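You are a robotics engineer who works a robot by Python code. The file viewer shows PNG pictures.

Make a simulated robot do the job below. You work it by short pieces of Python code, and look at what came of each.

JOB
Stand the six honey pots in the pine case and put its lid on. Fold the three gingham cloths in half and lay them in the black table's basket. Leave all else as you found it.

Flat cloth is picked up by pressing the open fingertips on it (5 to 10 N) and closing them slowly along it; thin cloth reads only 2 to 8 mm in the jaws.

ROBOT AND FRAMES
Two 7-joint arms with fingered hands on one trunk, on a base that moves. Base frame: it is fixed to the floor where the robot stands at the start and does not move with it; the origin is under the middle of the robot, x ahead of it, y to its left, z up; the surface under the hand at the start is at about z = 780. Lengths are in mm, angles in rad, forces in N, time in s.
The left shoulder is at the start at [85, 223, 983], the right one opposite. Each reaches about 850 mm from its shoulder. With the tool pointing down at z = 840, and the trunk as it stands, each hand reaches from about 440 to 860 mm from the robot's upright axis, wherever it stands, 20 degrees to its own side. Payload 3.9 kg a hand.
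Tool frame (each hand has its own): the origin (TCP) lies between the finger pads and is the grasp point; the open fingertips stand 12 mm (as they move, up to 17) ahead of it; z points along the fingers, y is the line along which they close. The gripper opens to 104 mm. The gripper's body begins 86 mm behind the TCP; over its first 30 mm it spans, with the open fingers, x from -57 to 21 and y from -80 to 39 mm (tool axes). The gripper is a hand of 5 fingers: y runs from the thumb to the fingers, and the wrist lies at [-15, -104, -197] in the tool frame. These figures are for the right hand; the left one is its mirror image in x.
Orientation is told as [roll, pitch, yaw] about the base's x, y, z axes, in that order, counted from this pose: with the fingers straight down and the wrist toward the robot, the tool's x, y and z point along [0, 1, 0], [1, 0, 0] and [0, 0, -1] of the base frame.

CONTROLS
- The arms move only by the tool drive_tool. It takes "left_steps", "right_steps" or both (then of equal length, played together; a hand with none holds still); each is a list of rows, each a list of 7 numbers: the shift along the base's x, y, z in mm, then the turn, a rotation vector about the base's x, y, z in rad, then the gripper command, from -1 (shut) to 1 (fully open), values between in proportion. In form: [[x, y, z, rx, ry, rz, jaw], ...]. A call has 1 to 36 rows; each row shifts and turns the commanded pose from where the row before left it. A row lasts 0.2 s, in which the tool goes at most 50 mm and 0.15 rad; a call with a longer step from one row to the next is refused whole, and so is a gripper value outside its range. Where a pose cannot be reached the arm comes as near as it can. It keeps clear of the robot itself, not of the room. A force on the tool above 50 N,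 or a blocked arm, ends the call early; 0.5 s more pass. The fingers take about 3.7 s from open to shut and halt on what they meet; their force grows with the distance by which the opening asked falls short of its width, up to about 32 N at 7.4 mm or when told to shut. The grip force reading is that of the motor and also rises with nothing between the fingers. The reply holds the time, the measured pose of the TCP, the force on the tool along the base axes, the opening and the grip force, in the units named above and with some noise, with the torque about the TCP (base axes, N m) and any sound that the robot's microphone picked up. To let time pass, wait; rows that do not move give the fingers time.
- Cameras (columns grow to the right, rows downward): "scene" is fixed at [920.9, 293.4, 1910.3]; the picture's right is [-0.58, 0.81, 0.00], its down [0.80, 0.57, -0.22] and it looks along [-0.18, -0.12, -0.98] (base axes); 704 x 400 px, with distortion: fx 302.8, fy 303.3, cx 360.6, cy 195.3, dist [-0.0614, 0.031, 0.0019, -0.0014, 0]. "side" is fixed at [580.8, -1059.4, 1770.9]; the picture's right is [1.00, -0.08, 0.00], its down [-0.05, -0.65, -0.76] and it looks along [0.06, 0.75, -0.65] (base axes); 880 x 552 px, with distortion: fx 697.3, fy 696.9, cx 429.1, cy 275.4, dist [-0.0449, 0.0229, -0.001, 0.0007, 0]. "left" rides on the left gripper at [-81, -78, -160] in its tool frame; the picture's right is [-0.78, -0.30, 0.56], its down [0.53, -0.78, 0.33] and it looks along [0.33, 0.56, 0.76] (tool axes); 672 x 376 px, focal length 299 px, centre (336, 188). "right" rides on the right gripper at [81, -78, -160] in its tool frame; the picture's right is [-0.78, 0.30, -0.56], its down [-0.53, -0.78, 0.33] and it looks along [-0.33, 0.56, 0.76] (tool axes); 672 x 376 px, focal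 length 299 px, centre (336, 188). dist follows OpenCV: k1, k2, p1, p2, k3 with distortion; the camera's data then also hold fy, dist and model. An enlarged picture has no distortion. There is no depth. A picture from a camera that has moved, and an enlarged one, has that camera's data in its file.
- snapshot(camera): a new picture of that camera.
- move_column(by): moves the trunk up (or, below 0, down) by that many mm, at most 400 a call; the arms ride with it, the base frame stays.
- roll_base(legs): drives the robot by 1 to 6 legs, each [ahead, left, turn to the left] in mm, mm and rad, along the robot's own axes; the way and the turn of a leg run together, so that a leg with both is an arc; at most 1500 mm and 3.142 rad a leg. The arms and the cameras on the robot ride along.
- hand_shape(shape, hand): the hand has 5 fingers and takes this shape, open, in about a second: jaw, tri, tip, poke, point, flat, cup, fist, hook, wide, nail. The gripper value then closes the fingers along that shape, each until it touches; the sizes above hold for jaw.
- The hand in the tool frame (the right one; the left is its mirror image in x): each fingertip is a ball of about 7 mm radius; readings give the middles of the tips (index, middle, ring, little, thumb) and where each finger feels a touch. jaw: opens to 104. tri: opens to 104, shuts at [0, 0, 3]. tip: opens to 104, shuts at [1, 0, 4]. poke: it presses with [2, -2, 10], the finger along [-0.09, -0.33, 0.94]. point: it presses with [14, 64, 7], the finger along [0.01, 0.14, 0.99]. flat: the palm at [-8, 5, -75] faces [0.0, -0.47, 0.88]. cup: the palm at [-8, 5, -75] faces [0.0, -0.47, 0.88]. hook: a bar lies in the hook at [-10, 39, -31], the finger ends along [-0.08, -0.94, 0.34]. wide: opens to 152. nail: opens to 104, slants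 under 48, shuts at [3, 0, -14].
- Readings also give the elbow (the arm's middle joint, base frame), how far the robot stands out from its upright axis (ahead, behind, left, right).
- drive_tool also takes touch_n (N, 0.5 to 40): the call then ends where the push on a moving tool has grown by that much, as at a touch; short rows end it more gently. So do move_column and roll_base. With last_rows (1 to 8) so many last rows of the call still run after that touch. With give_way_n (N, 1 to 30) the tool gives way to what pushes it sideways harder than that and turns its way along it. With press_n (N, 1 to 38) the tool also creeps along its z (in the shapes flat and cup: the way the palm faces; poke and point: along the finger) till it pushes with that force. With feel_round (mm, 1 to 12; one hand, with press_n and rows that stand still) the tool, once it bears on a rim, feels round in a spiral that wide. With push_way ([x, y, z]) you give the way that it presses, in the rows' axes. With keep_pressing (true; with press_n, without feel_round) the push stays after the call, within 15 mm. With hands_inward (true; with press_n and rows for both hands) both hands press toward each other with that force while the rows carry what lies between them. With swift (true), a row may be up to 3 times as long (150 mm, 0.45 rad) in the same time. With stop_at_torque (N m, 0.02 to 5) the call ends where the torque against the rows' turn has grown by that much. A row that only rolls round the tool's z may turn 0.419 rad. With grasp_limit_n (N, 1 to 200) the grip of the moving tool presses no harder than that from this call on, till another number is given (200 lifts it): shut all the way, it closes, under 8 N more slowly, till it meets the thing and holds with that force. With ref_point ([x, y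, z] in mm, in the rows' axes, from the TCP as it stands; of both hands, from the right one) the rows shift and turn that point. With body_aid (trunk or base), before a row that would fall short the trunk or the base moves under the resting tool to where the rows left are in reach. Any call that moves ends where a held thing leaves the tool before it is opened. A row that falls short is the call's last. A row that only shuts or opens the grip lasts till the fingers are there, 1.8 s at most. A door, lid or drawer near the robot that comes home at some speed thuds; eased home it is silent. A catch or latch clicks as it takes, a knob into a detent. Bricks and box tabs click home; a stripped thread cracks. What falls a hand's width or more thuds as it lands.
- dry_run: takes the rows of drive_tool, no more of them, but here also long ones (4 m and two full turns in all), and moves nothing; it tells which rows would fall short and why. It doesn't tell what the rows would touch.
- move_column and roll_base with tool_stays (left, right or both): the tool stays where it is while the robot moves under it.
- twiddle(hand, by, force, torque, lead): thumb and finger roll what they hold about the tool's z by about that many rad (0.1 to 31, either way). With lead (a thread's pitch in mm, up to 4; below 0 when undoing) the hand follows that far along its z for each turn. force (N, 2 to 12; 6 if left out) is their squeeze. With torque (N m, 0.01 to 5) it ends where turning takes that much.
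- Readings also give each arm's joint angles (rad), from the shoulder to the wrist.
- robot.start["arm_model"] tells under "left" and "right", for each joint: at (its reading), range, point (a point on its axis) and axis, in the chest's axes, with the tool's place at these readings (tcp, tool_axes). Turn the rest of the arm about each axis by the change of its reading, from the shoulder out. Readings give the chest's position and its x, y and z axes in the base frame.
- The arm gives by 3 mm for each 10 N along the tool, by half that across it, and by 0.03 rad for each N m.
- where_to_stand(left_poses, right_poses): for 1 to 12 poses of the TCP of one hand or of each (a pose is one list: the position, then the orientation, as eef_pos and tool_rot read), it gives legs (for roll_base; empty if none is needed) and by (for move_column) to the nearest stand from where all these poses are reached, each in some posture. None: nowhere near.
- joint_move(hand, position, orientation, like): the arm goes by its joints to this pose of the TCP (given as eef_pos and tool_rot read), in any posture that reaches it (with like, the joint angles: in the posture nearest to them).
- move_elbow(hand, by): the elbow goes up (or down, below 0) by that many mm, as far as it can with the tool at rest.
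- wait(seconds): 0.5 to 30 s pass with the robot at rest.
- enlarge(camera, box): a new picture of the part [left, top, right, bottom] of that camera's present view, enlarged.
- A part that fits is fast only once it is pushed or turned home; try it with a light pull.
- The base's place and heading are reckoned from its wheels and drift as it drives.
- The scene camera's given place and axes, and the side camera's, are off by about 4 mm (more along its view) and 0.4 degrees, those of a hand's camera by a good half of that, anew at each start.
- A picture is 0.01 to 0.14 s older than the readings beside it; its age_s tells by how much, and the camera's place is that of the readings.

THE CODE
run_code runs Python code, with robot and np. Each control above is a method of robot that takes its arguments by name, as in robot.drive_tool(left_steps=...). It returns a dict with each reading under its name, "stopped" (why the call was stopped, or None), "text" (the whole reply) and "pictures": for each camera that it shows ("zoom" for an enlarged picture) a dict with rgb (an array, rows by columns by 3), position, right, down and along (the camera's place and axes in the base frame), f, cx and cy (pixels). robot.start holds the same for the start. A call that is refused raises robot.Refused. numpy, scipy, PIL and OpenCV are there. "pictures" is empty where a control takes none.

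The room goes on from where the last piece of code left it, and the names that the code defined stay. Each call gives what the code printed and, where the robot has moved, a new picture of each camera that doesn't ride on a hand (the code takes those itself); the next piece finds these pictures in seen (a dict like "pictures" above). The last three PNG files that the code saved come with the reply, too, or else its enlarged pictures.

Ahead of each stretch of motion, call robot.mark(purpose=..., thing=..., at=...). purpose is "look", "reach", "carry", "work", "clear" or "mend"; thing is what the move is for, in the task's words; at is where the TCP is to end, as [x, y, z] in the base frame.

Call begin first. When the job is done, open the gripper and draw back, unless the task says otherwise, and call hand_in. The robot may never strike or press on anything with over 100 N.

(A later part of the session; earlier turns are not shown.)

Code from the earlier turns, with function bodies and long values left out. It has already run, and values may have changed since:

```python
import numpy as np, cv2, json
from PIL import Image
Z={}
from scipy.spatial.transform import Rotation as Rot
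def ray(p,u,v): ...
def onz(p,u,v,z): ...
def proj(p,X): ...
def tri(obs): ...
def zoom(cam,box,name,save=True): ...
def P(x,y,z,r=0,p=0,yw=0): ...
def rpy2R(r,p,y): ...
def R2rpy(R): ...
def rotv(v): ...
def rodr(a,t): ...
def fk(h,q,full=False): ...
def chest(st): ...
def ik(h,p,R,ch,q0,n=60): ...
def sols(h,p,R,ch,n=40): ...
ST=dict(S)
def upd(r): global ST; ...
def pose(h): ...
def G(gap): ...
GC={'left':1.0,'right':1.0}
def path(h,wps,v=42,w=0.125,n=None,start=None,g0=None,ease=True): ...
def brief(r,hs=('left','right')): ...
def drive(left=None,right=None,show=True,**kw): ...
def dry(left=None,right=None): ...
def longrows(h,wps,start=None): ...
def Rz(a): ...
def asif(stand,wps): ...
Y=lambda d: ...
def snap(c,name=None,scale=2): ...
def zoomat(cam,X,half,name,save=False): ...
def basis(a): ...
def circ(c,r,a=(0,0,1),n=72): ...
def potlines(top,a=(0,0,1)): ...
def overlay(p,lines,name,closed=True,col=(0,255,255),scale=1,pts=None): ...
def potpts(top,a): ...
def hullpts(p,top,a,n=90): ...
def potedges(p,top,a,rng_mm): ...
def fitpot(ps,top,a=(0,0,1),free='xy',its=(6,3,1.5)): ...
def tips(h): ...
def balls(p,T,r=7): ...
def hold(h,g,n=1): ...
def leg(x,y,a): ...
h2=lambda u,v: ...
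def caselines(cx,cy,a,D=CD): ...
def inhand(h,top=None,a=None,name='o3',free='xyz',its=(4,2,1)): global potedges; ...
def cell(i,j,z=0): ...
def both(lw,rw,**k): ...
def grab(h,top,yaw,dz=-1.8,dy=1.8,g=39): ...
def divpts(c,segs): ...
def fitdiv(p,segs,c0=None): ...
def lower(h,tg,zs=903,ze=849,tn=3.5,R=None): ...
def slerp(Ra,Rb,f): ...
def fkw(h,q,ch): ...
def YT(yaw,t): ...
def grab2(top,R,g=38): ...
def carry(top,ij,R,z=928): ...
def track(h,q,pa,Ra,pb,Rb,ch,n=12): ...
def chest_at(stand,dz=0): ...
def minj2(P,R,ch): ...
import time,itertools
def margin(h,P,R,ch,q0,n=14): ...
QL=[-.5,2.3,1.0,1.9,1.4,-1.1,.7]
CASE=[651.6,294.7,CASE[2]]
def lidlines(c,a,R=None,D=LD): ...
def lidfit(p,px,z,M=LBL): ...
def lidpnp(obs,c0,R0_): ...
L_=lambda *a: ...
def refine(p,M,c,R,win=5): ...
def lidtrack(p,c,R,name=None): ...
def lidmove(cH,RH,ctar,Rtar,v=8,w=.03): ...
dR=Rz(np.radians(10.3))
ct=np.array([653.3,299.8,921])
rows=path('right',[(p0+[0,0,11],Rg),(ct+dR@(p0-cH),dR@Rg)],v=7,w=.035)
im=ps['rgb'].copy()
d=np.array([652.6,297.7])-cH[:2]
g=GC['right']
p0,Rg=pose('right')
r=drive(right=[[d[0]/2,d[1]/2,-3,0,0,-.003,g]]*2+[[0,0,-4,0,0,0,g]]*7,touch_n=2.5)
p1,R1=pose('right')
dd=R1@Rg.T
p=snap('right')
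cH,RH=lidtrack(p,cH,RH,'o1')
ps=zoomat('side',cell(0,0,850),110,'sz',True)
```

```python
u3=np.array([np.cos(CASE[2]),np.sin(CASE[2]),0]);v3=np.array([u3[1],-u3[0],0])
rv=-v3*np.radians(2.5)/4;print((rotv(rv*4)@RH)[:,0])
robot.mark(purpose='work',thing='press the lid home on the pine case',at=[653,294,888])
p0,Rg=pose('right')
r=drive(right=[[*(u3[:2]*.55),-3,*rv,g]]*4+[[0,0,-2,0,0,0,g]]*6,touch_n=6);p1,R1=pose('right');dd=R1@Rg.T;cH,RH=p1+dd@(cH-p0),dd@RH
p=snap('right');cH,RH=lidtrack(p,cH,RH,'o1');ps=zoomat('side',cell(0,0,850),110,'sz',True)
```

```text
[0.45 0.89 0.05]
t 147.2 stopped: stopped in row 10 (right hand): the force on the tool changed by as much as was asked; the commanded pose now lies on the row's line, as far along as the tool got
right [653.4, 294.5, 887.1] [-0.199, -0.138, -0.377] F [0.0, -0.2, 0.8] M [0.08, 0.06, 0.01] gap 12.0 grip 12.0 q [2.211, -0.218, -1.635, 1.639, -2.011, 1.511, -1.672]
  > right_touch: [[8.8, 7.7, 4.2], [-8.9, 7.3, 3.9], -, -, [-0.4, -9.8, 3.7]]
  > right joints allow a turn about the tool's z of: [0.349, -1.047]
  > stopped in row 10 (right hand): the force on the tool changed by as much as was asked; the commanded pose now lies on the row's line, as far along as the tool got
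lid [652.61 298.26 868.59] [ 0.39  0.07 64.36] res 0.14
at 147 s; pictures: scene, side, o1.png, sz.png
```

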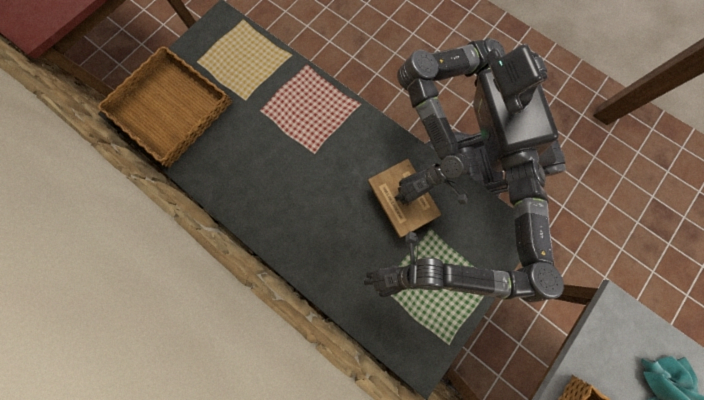

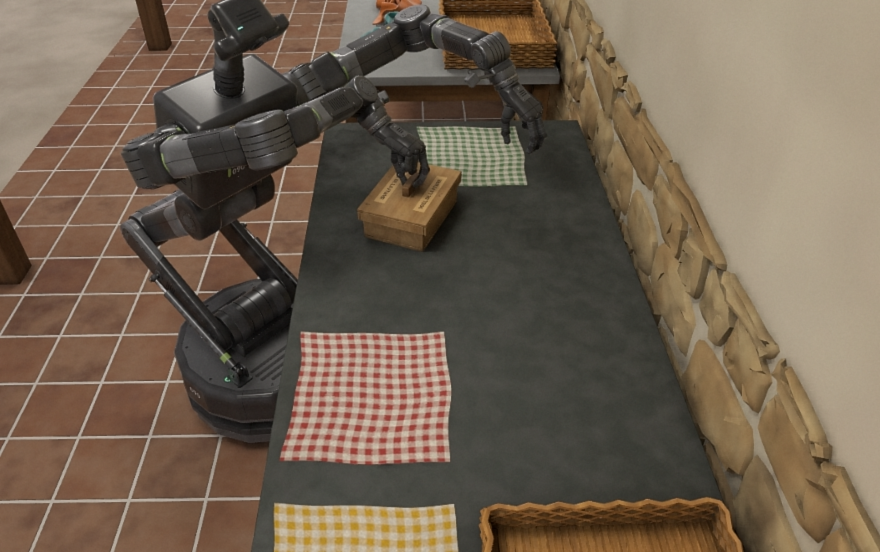

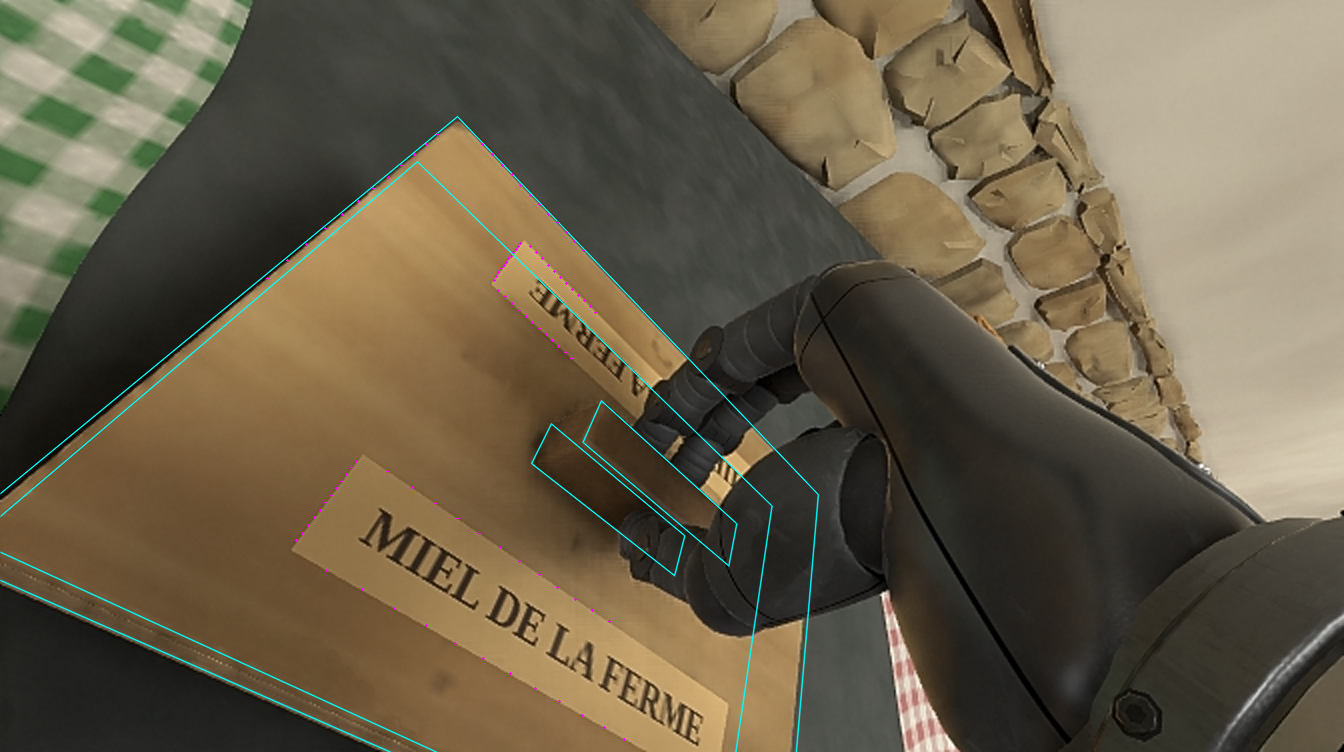

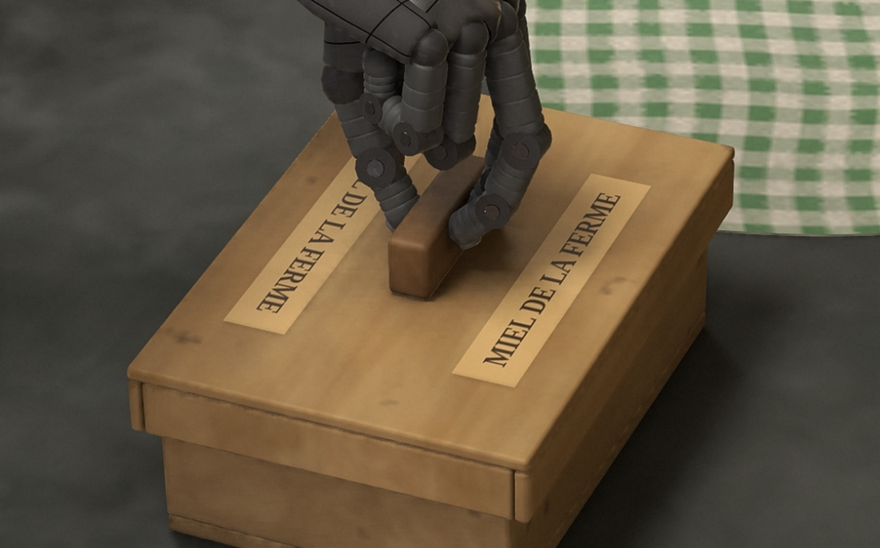

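```python
def RT(yaw,tilt): return Rz(np.radians(yaw))@rpy2R(0,-np.radians(tilt),0)
print(RT(0,25).T)
QR=[2.1,.4,-1.5,1.5,-1.8,1.4,-1.9]
def pair(c,yaw,s=122):
    e=np.array([-np.sin(np.radians(yaw)),np.cos(np.radians(yaw)),0]);return np.array(c,float)+s*e,np.array(c,float)-s*e
def evalstand(stand,poses,dz=0):
    c=chest_at(stand,dz);o=[]
    for cen,yaw,tl in poses:
        pl,pr_=pair(cen,yaw);ml,ql=margin('left',pl,RT(yaw,tl),c,QL,n=8);mr,qr=margin('right',pr_,RT(yaw,tl),c,QR,n=8)
        o.append((ml,round(float(ql[1]),2),round(float(ql[3]),2),mr,round(float(qr[3]),2)))
    return o
t0=time.time()
bp=[([950,-712,900],-2.7,25),([805,-706,812],-2.7,25),([880,-712,990],-2.7,15)]
for stand in[(200,-560,-.55),(220,-580,-.45),(230,-520,-.6),(200,-600,-.4),(170,-630,-.35),(240,-560,-.4),(250,-540,-.5)]:
    print(stand,round(np.hypot(stand[0]-395,stand[1]+855)),evalstand(stand,bp))
gp=[([824,578,790],-4.5,0),([824,578,990],-4.5,10)]
for stand in[(196,468,-.08),(196,468,-.2),(196,468,-.3),(220,520,-.3)]: print(stand,evalstand(stand,gp))
print(time.time()-t0)
```

```text
[[ 0.    1.    0.  ]
 [ 0.91  0.    0.42]
 [ 0.42  0.   -0.91]]
(200, -560, -0.55) 354 [(0.38, 2.19, 1.79, 0.18, 0.53), (0.21, 2.16, 2.31, 0.29, 1.57), (0.4, 2.17, 1.82, 0.33, 0.79)]
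(220, -580, -0.45) 326 [(0.29, 2.28, 1.81, 0.47, 0.99), (0.19, 2.25, 2.32, 0.22, 1.78), (0.32, 2.25, 1.84, 0.56, 1.13)]
(230, -520, -0.6) 373 [(0.36, 2.21, 1.88, 0.29, 0.7), (0.16, 2.23, 2.35, 0.3, 1.63), (0.37, 2.2, 1.89, 0.31, 0.9)]
(200, -600, -0.4) 321 [(0.25, 2.3, 1.71, 0.45, 0.93), (0.26, 2.28, 2.26, 0.23, 1.74), (0.29, 2.28, 1.75, 0.54, 1.08)]
(170, -630, -0.35) 318 [(0.21, 2.34, 1.57, 0.37, 0.76), (0.3, 2.25, 2.16, 0.28, 1.66), (0.26, 2.31, 1.63, 0.48, 0.95)]
(240, -560, -0.4) 333 [(0.19, 2.38, 1.81, 0.65, 1.19), (0.15, 2.42, 2.3, 0.19, 1.9), (0.2, 2.36, 1.83, 0.65, 1.31)]
(250, -540, -0.5) 347 [(0.29, 2.27, 1.9, 0.54, 1.09), (0.14, 2.33, 2.37, 0.22, 1.84), (0.29, 2.27, 1.91, 0.56, 1.22)]
(196, 468, -0.08) [(0.32, 2.25, 1.73, 0.57, 1.45), (0.39, 2.17, 1.71, 0.57, 1.42)]
(196, 468, -0.2) [(0.49, 2.08, 1.83, 0.4, 1.3), (0.57, 2.0, 1.8, 0.4, 1.28)]
(196, 468, -0.3) [(0.61, 1.87, 1.91, 0.25, 1.16), (0.65, 1.84, 1.86, 0.26, 1.15)]
(220, 520, -0.3) [(0.49, 1.97, 2.02, 0.43, 1.4), (0.54, 1.91, 1.97, 0.45, 1.39)]
0.9803869724273682
at 147 s; pictures: none, as the robot has not moved
```

```python
p0,Rg=pose('right')
robot.mark(purpose='clear',thing='lid of the pine case',at=list(p0+[0,0,55]))
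drive(right=hold('right',G(34)),show=False,grasp_limit_n=200)
GCEN=np.array([824.5,578,0]);gl,gr=pair(GCEN,-4.5)
robot.mark(purpose='reach',thing='green gingham cloth',at=[*gr[:2],790])
b=np.array([*ST['robot x, y, heading'][:2],0]);turn=-0.15-ST['robot x, y, heading'][2];back=lambda P:Rz(-turn)@(np.array(P,float)-b)+b
Rb=Rz(-turn)@Y(-4.5)
Lr,Rr_=both([(back(gl+[-10,10,935]),Rb,G(50))],[(p0+[0,0,45],Rg,G(34)),(back(gr+[-15,0,940]),Rb,G(50))])
dry(Lr,Rr_);r=drive(Lr,Rr_)
r=upd(robot.roll_base(legs=[[0,0,float(turn)]]));brief(r);print(r['robot x, y, heading'])
p=snap('left','lh');p=snap('right','rh');ps=zoomat('side',cell(0,0,850),110,'sz',True)
```

```text
every row is in reach
t 150.9 stopped: None
left [848.2, 304.4, 935.6] [0.002, 0.003, -0.693] F [-0.1, 0.0, 0.0] M [0.01, 0.0, 0.01] gap 50.5 grip 0.1 q [-0.515, 2.121, 0.953, 1.74, 1.532, -1.108, 0.766]
right [683.2, 111.2, 939.9] [0.0, 0.002, -0.684] F [-0.2, -0.3, 0.6] M [0.06, 0.0, 0.03] gap 49.0 grip 0.0 q [2.157, 0.073, -1.56, 1.337, -1.861, 1.438, -1.93]
  > left joints allow a turn about the tool's z of: [2.094, -1.571]
  > right joints allow a turn about the tool's z of: [1.047, -0.873]
t 153.2 stopped: None
left [826.7, 704.1, 934.5] [-0.002, 0.002, -0.087] F [0.1, 0.1, -0.1] M [-0.02, 0.02, -0.01] gap 50.5 grip 0.0 q [-0.504, 2.107, 0.955, 1.756, 1.529, -1.112, 0.771]
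right [801.4, 451.5, 939.8] [0.005, 0.002, -0.087] F [-0.1, -0.1, 0.6] M [0.02, 0.03, 0.01] gap 49.0 grip 0.0 q [2.166, 0.075, -1.559, 1.351, -1.862, 1.447, -1.911]
[197.2, 469.3, -0.159]
at 153 s; pictures: scene, side, lh.png, rh.png, sz.png
```

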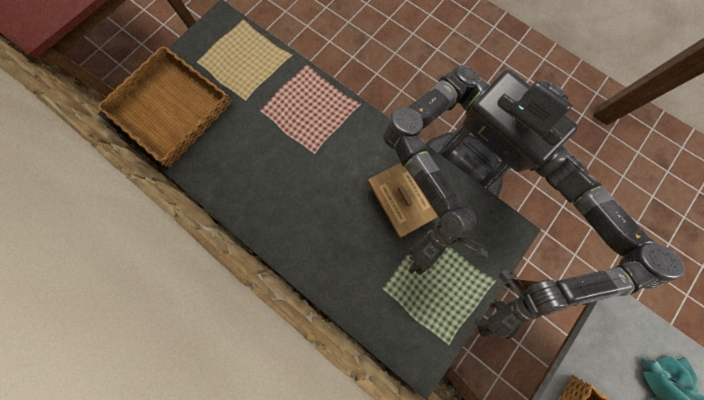

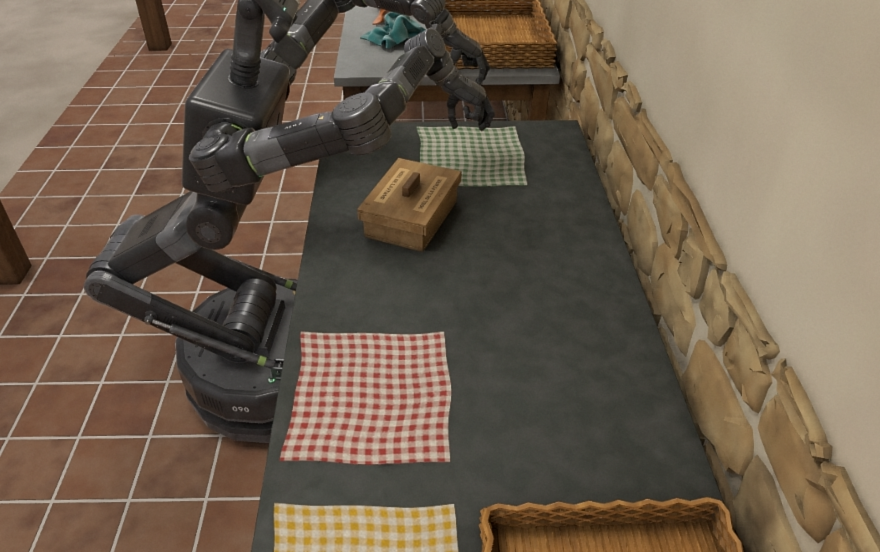

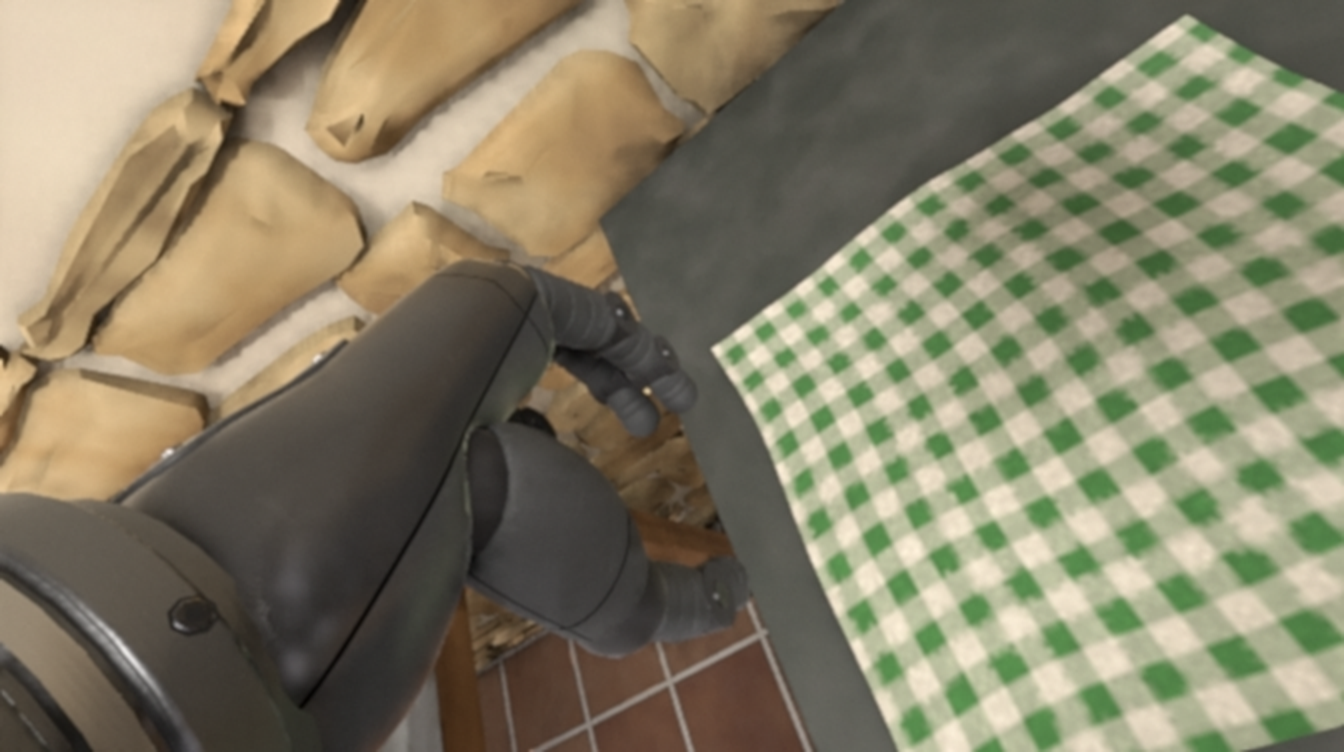

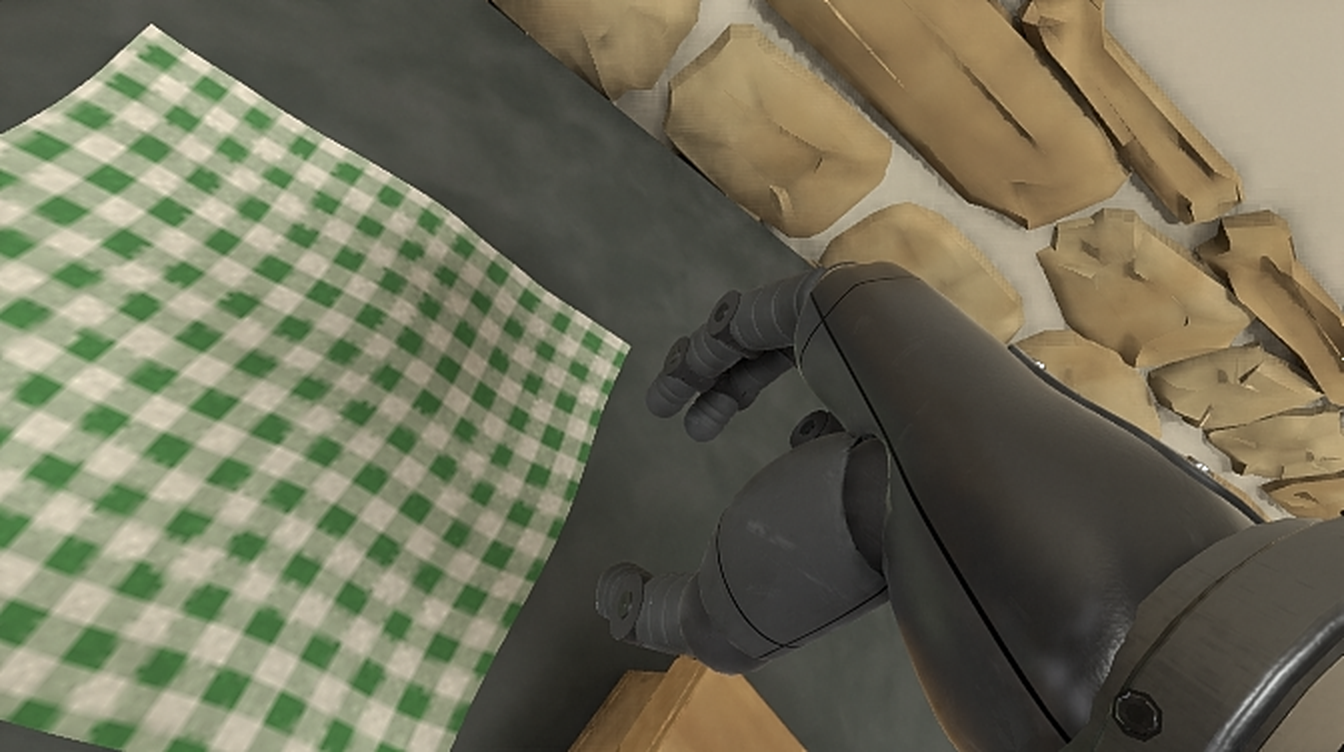

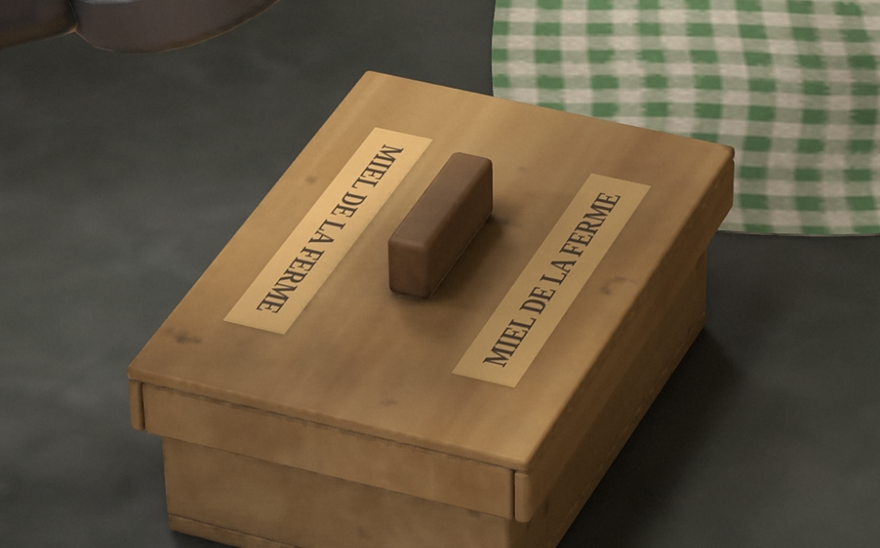

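```python
lh,rh=Z['lh'],Z['rh']
FL=tri([(lh,*h2(711,349)),(rh,*h2(152,24))]);FR=tri([(lh,*h2(1187,14)),(rh,*h2(630,347))]);print(FL,FR)
for z in(783,):print(onz(lh,*h2(711,349),z),onz(rh,*h2(152,24),z),onz(lh,*h2(1187,14),z),onz(rh,*h2(630,347),z))
def ortho(p,x0,x1,y0,y1,z,s=1.5):
    xs=np.arange(x1,x0,-1/s);ys=np.arange(y1,y0,-1/s);Yg,Xg=np.meshgrid(ys,xs);uv=proj(p,np.c_[Xg.ravel(),Yg.ravel(),np.full(Xg.size,z)]).astype(np.float32).reshape(*Xg.shape,2)
    im=cv2.remap(p['rgb'],uv[...,0],uv[...,1],cv2.INTER_CUBIC)
    for x in range(int(np.ceil(x0/50))*50,int(x1)+1,50): r_=int((x1-x)*s);cv2.line(im,(0,r_),(8,r_),(0,255,255),1);cv2.putText(im,str(x),(10,r_+4),0,.4,(0,255,255),1)
    for y in range(int(np.ceil(y0/50))*50,int(y1)+1,50): c_=int((y1-y)*s);cv2.line(im,(c_,0),(c_,8),(0,255,255),1);cv2.putText(im,str(y),(c_-14,22),0,.4,(0,255,255),1)
    return im
Image.fromarray(np.hstack([ortho(q,640,1010,380,770,783,1.2) for q in(lh,rh,Z['c_case'])])).save('o1.png')
```

```text
(array([964.3, 708.2, 800.1]), [0.3, 0.3]) (array([945.2, 422.7, 796.3]), [0.9, 0.9])
[977.57 712.69 783.  ] [977.03 717.69 783.  ] [955.4  413.01 783.  ] [953.34 417.91 783.  ]
at 153 s; pictures: o1.png
```

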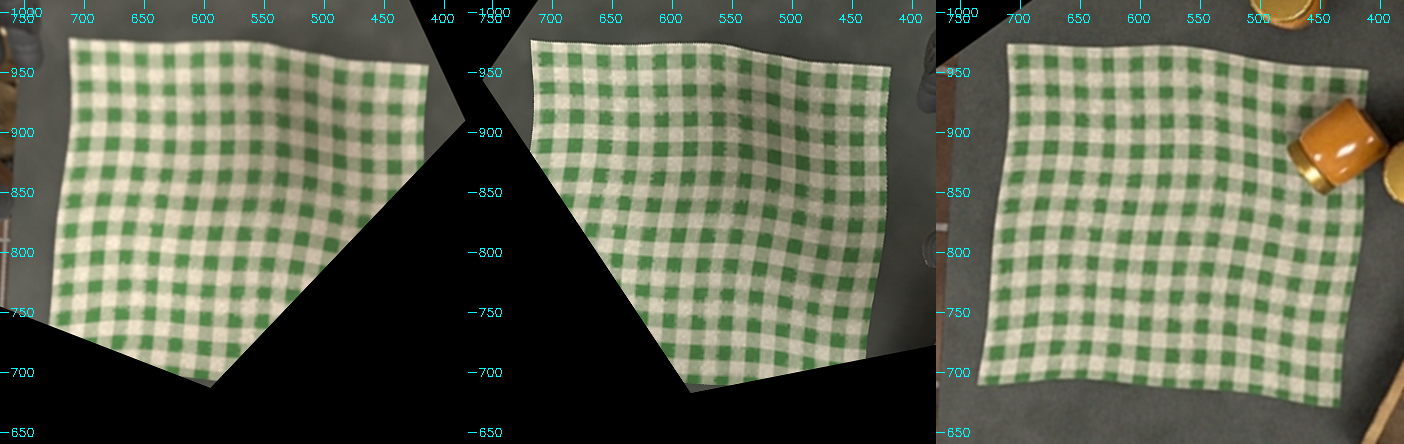

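```python
def pinch(pl,pr_,yaw,gap=50,zs=798,N=7):
    R=Y(yaw)
    Lr,Rr_=both([([*pl,zs+28],R,G(gap)),([*pl,zs],R)],[([*pr_,zs+28],R,G(gap)),([*pr_,zs],R)],v=30)
    tx=robot.dry_run(left_steps=Lr,right_steps=Rr_)['text']
    if 'every row' not in tx: print(tx);return
    r=drive(Lr,Rr_)
    if r['stopped']: return r
    rows=hold('',G(gap),6)+[[0,0,0,0,0,0,G(x)] for x in np.arange(gap-5,12,-5)]+hold('',-1,2)
    r=drive(rows,rows,press_n=N,grasp_limit_n=200);print(r['left_fingertips'],r['right_fingertips']);return r
r=pinch([835,697],[816,453],-4.5)
p=snap('left','lh');p=snap('right','rh');ps=zoomat('side',[822,574,800],140,'sz',True)
```

```text
t 155.6 stopped: None
left [833.7, 697.2, 798.2] [0.004, -0.002, -0.079] F [0.3, 0.1, 0.0] M [0.0, 0.06, 0.0] gap 50.5 grip 0.1 q [-0.744, 2.108, 0.84, 1.834, 1.213, -0.862, 1.033]
right [813.2, 453.9, 799.3] [0.004, 0.003, -0.079] F [-0.2, -0.2, 0.5] M [0.02, 0.02, 0.01] gap 49.0 grip 0.1 q [1.953, 0.07, -1.716, 1.398, -2.063, 1.274, -1.777]
  > left joints allow a turn about the tool's z of: [2.269, -1.745]
  > right joints allow a turn about the tool's z of: [1.222, -0.873]
t 158.1 stopped: stopped in row 8 (left hand): the held thing left the tool; the commanded pose is now the measured one
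left [835.1, 697.2, 792.9] [0.002, -0.005, -0.079] F [-0.7, -0.1, 5.6] M [-0.01, -0.01, 0.0] gap 37.8 grip 0.0 q [-0.756, 2.112, 0.834, 1.827, 1.199, -0.846, 1.044]
right [815.9, 453.6, 790.0] [0.005, -0.002, -0.08] F [0.3, -0.4, 1.1] M [0.04, 0.02, 0.02] gap 19.2 grip 8.2 q [1.937, 0.066, -1.726, 1.388, -2.082, 1.257, -1.768]
  > left_mean force: [-0.05, 0.44, 4.45]
  > right_mean force: [0.38, -0.21, 4.17]
  > left joints allow a turn about the tool's z of: [2.269, -1.745]
  > right joints allow a turn about the tool's z of: [1.222, -0.873]
  > stopped in row 8 (left hand): the held thing left the tool; the commanded pose is now the measured one
[[-9.3, 33.0, 5.3], [9.3, 27.3, 3.8], [24.9, -7.5, -56.9], [35.8, -9.2, -63.5], [-0.7, -25.7, 2.8]] [[7.7, 12.8, 1.5], [-9.0, 14.3, 3.0], [-25.4, -6.4, -63.8], [-35.7, -6.0, -69.0], [1.1, -6.9, 0.3]]
at 158 s; pictures: scene, side, lh.png, rh.png, sz.png
```

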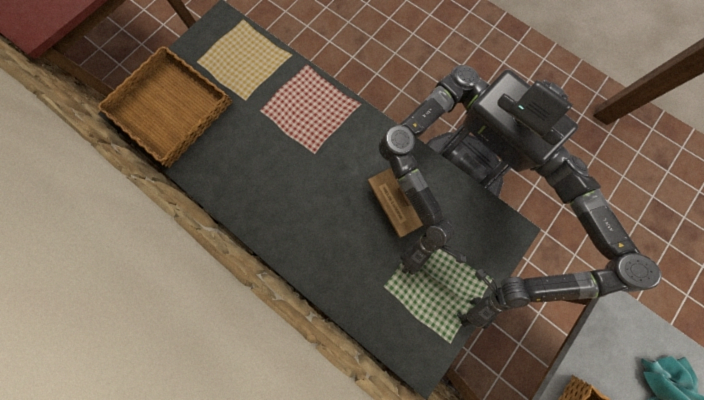

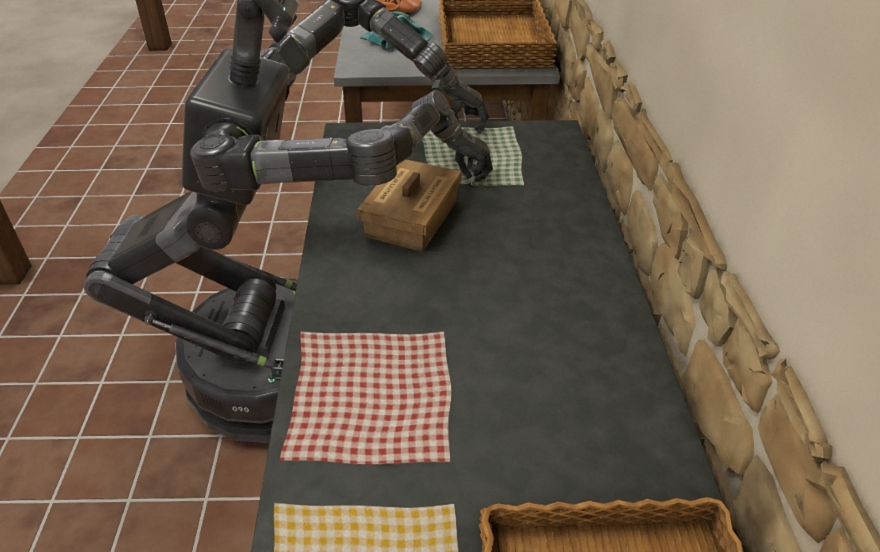

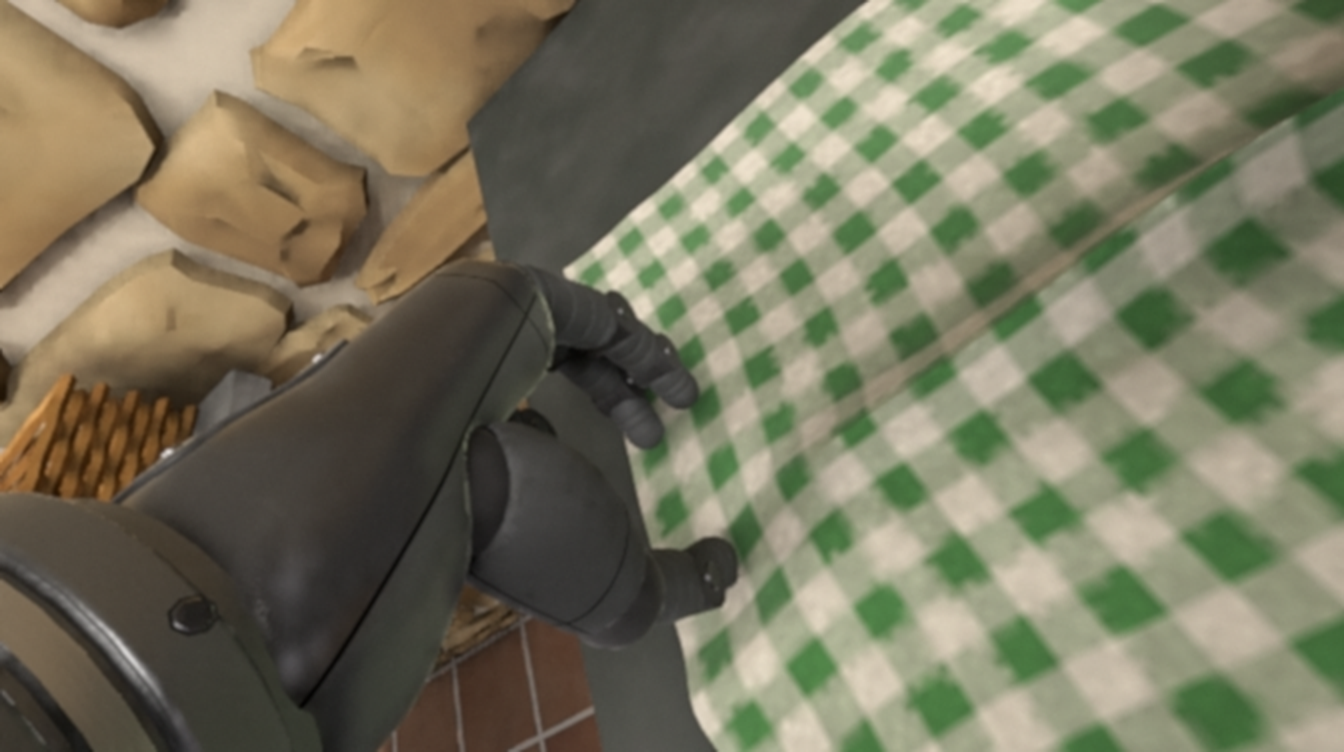

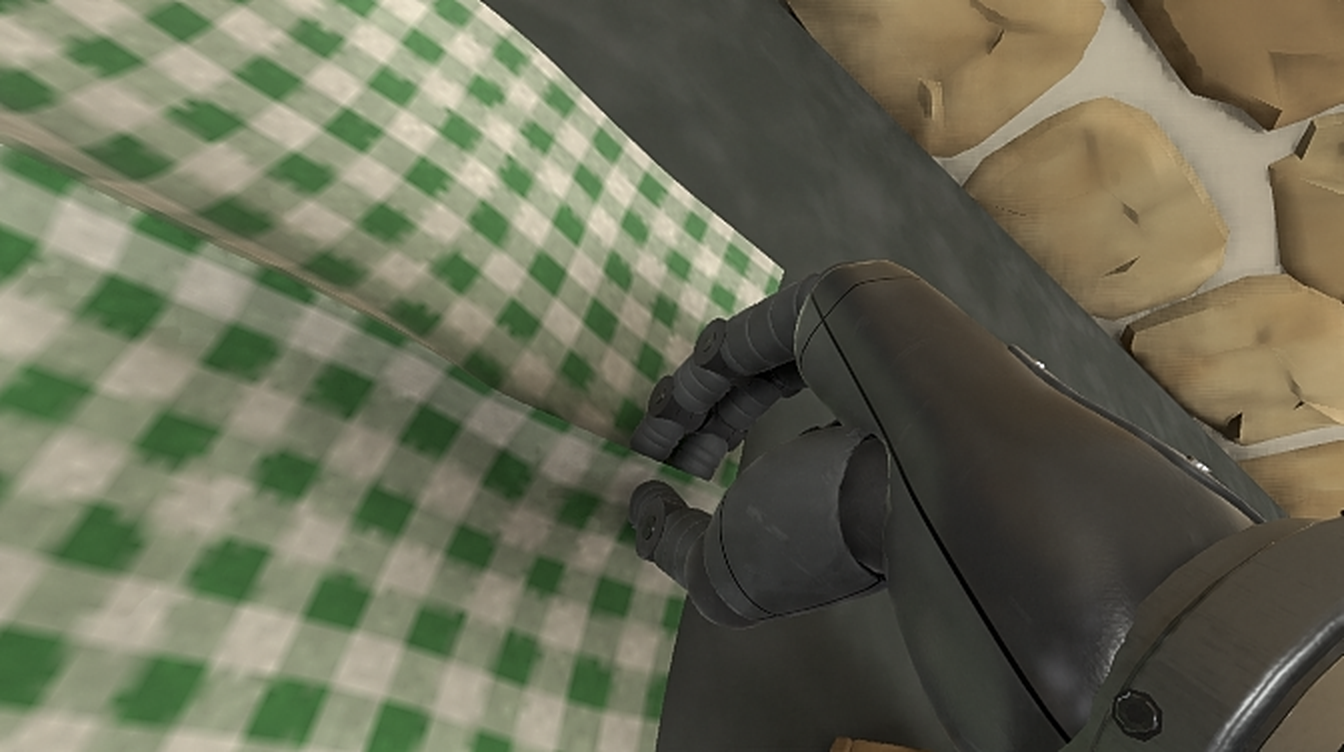

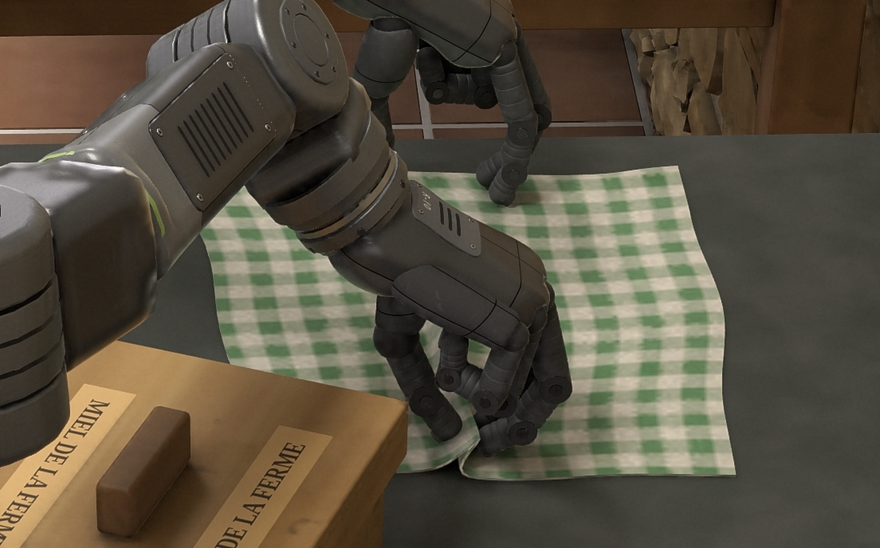

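```python
print('far corners',onz(Z['lh'],*h2(564,271),783),onz(Z['rh'],*h2(783,269),783))
rows=hold('',-1,3)
r=drive(rows,rows,press_n=6);print(r['left_fingertips'],r['right_fingertips'])
p=snap('left','lh');p=snap('right','rh');ps=zoomat('side',[822,574,800],140,'sz',True)
```

```text
far corners [970.91 713.54 783.  ] [945.6  417.73 783.  ]
t 160.9 stopped: stopped in row 1 (left hand): the held thing left the tool; the commanded pose is now the measured one
left [833.9, 697.1, 792.4] [0.002, -0.004, -0.079] F [-0.7, -0.6, 5.7] M [0.02, 0.03, -0.01] gap 0.0 grip 0.1 q [-0.756, 2.112, 0.833, 1.831, 1.197, -0.846, 1.045]
right [814.7, 454.4, 790.7] [0.005, -0.002, -0.08] F [-0.6, -0.4, 1.9] M [0.04, -0.03, 0.03] gap 2.2 grip 32.0 q [1.937, 0.066, -1.726, 1.389, -2.08, 1.258, -1.766]
  > left_touch: [-, -, -, -, [-2.7, -6.9, 9.2]]
  > left joints allow a turn about the tool's z of: [2.269, -1.745]
  > right joints allow a turn about the tool's z of: [1.222, -0.873]
  > stopped in row 1 (left hand): the held thing left the tool; the commanded pose is now the measured one
[[-8.9, 1.9, 4.4], [9.0, 9.5, 4.2], [25.3, -7.9, -55.3], [34.8, -7.8, -62.0], [0.6, -5.2, 3.2]] [[10.7, 6.1, 1.9], [-10.1, 8.3, 3.7], [-24.9, -4.5, -64.6], [-37.3, -5.5, -70.4], [-0.2, -0.6, -0.4]]
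at 161 s; pictures: scene, side, lh.png, rh.png, sz.png
```

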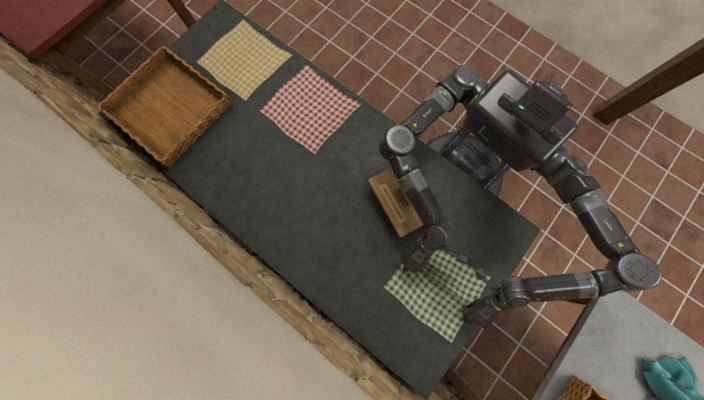

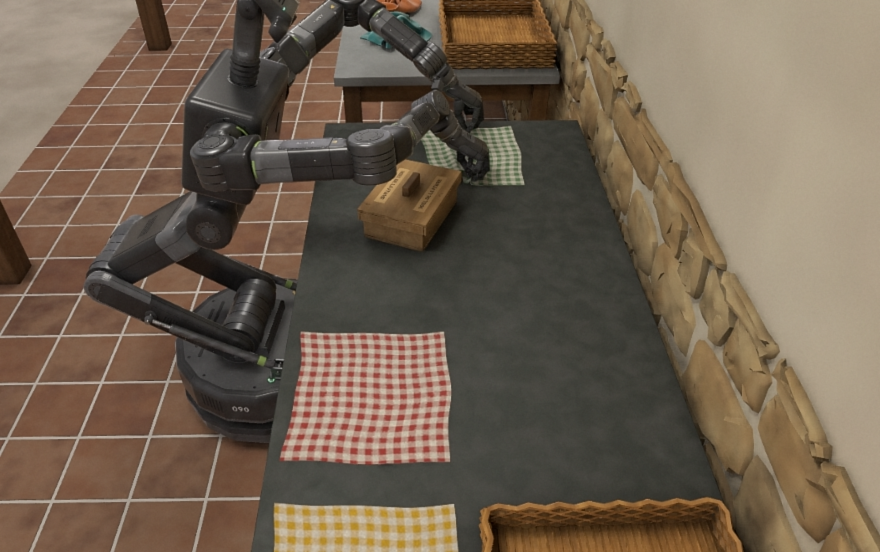

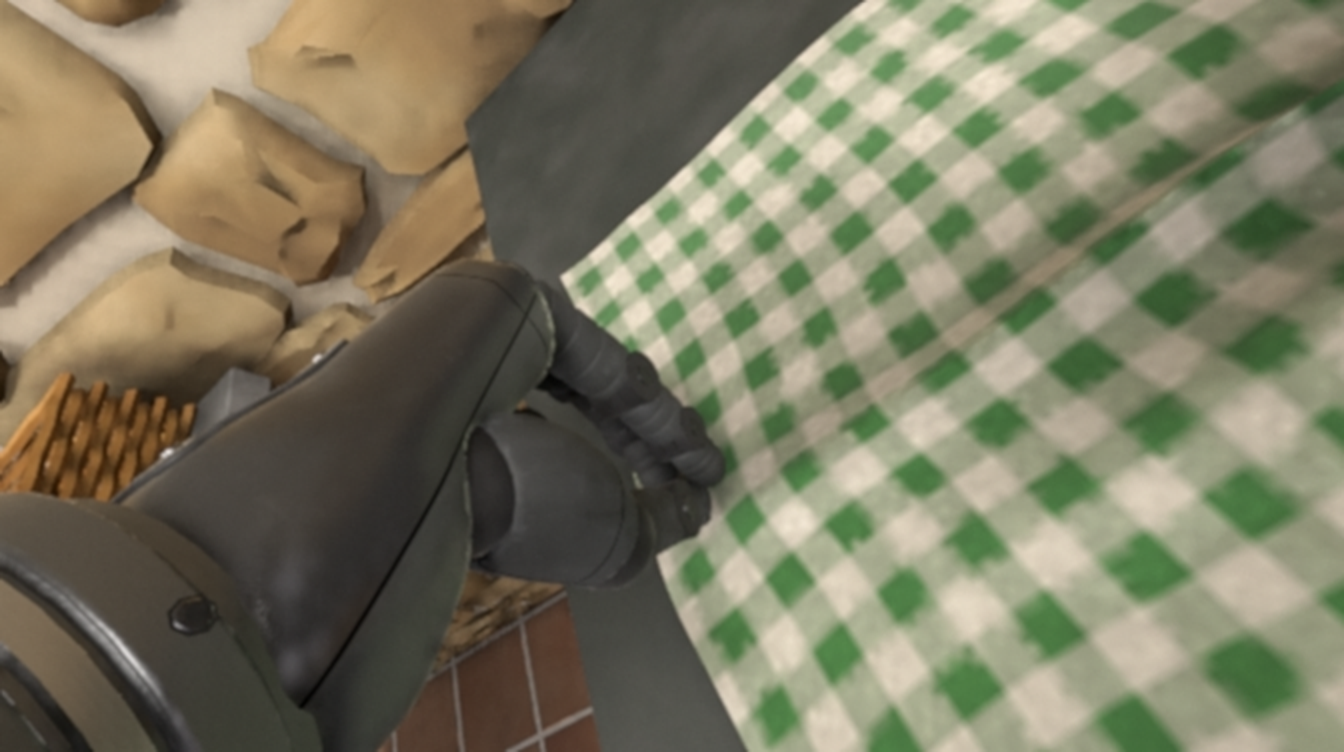

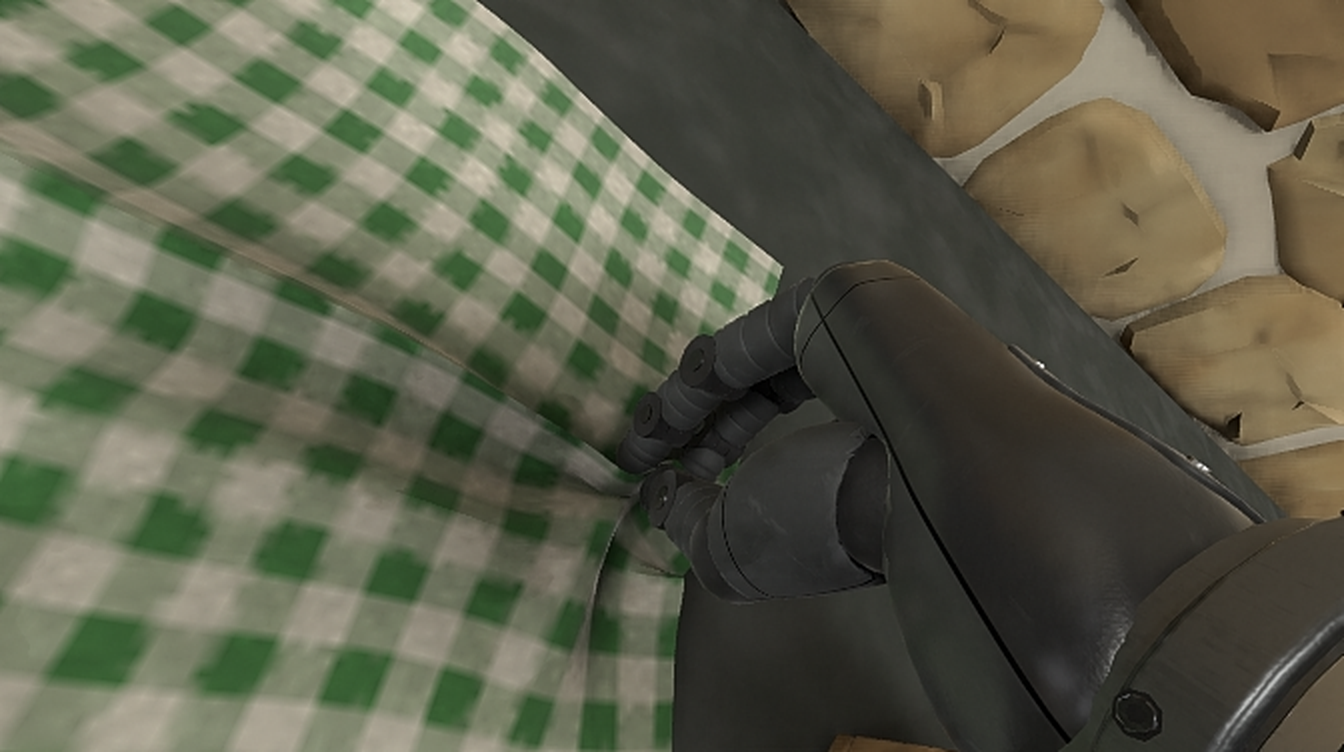

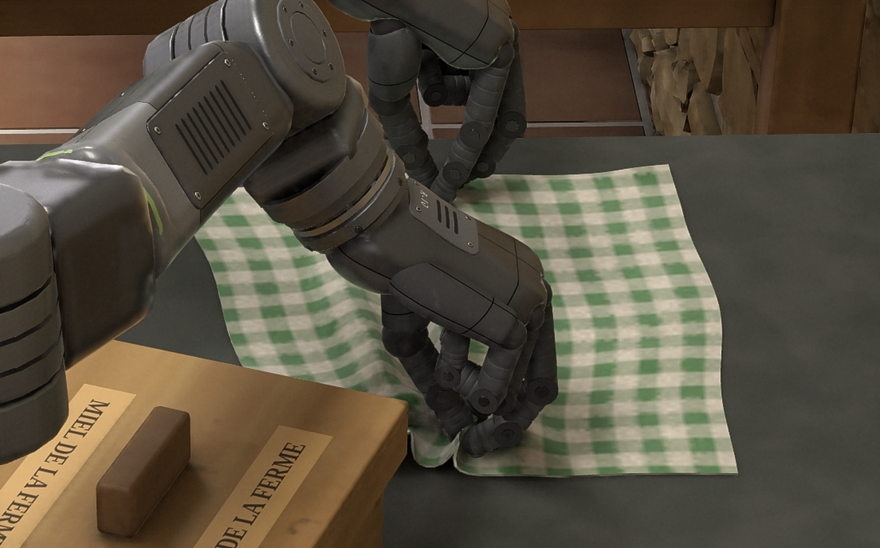

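```python
pc=zoomat('scene',[800,590,850],200,'cz',True)
pl=zoomat('left',[830,660,790],70,'lz',False);Image.fromarray(pl['rgb']).resize((1344,752),Image.LANCZOS).save('lz.png')
Image.fromarray(np.hstack([ortho(q,660,1000,400,760,783,1.3) for q in(Z['lh'],Z['rh'],pc)])).save('o1.png')
```

```text
at 161 s; pictures: cz.png, lz.png, o1.png
```

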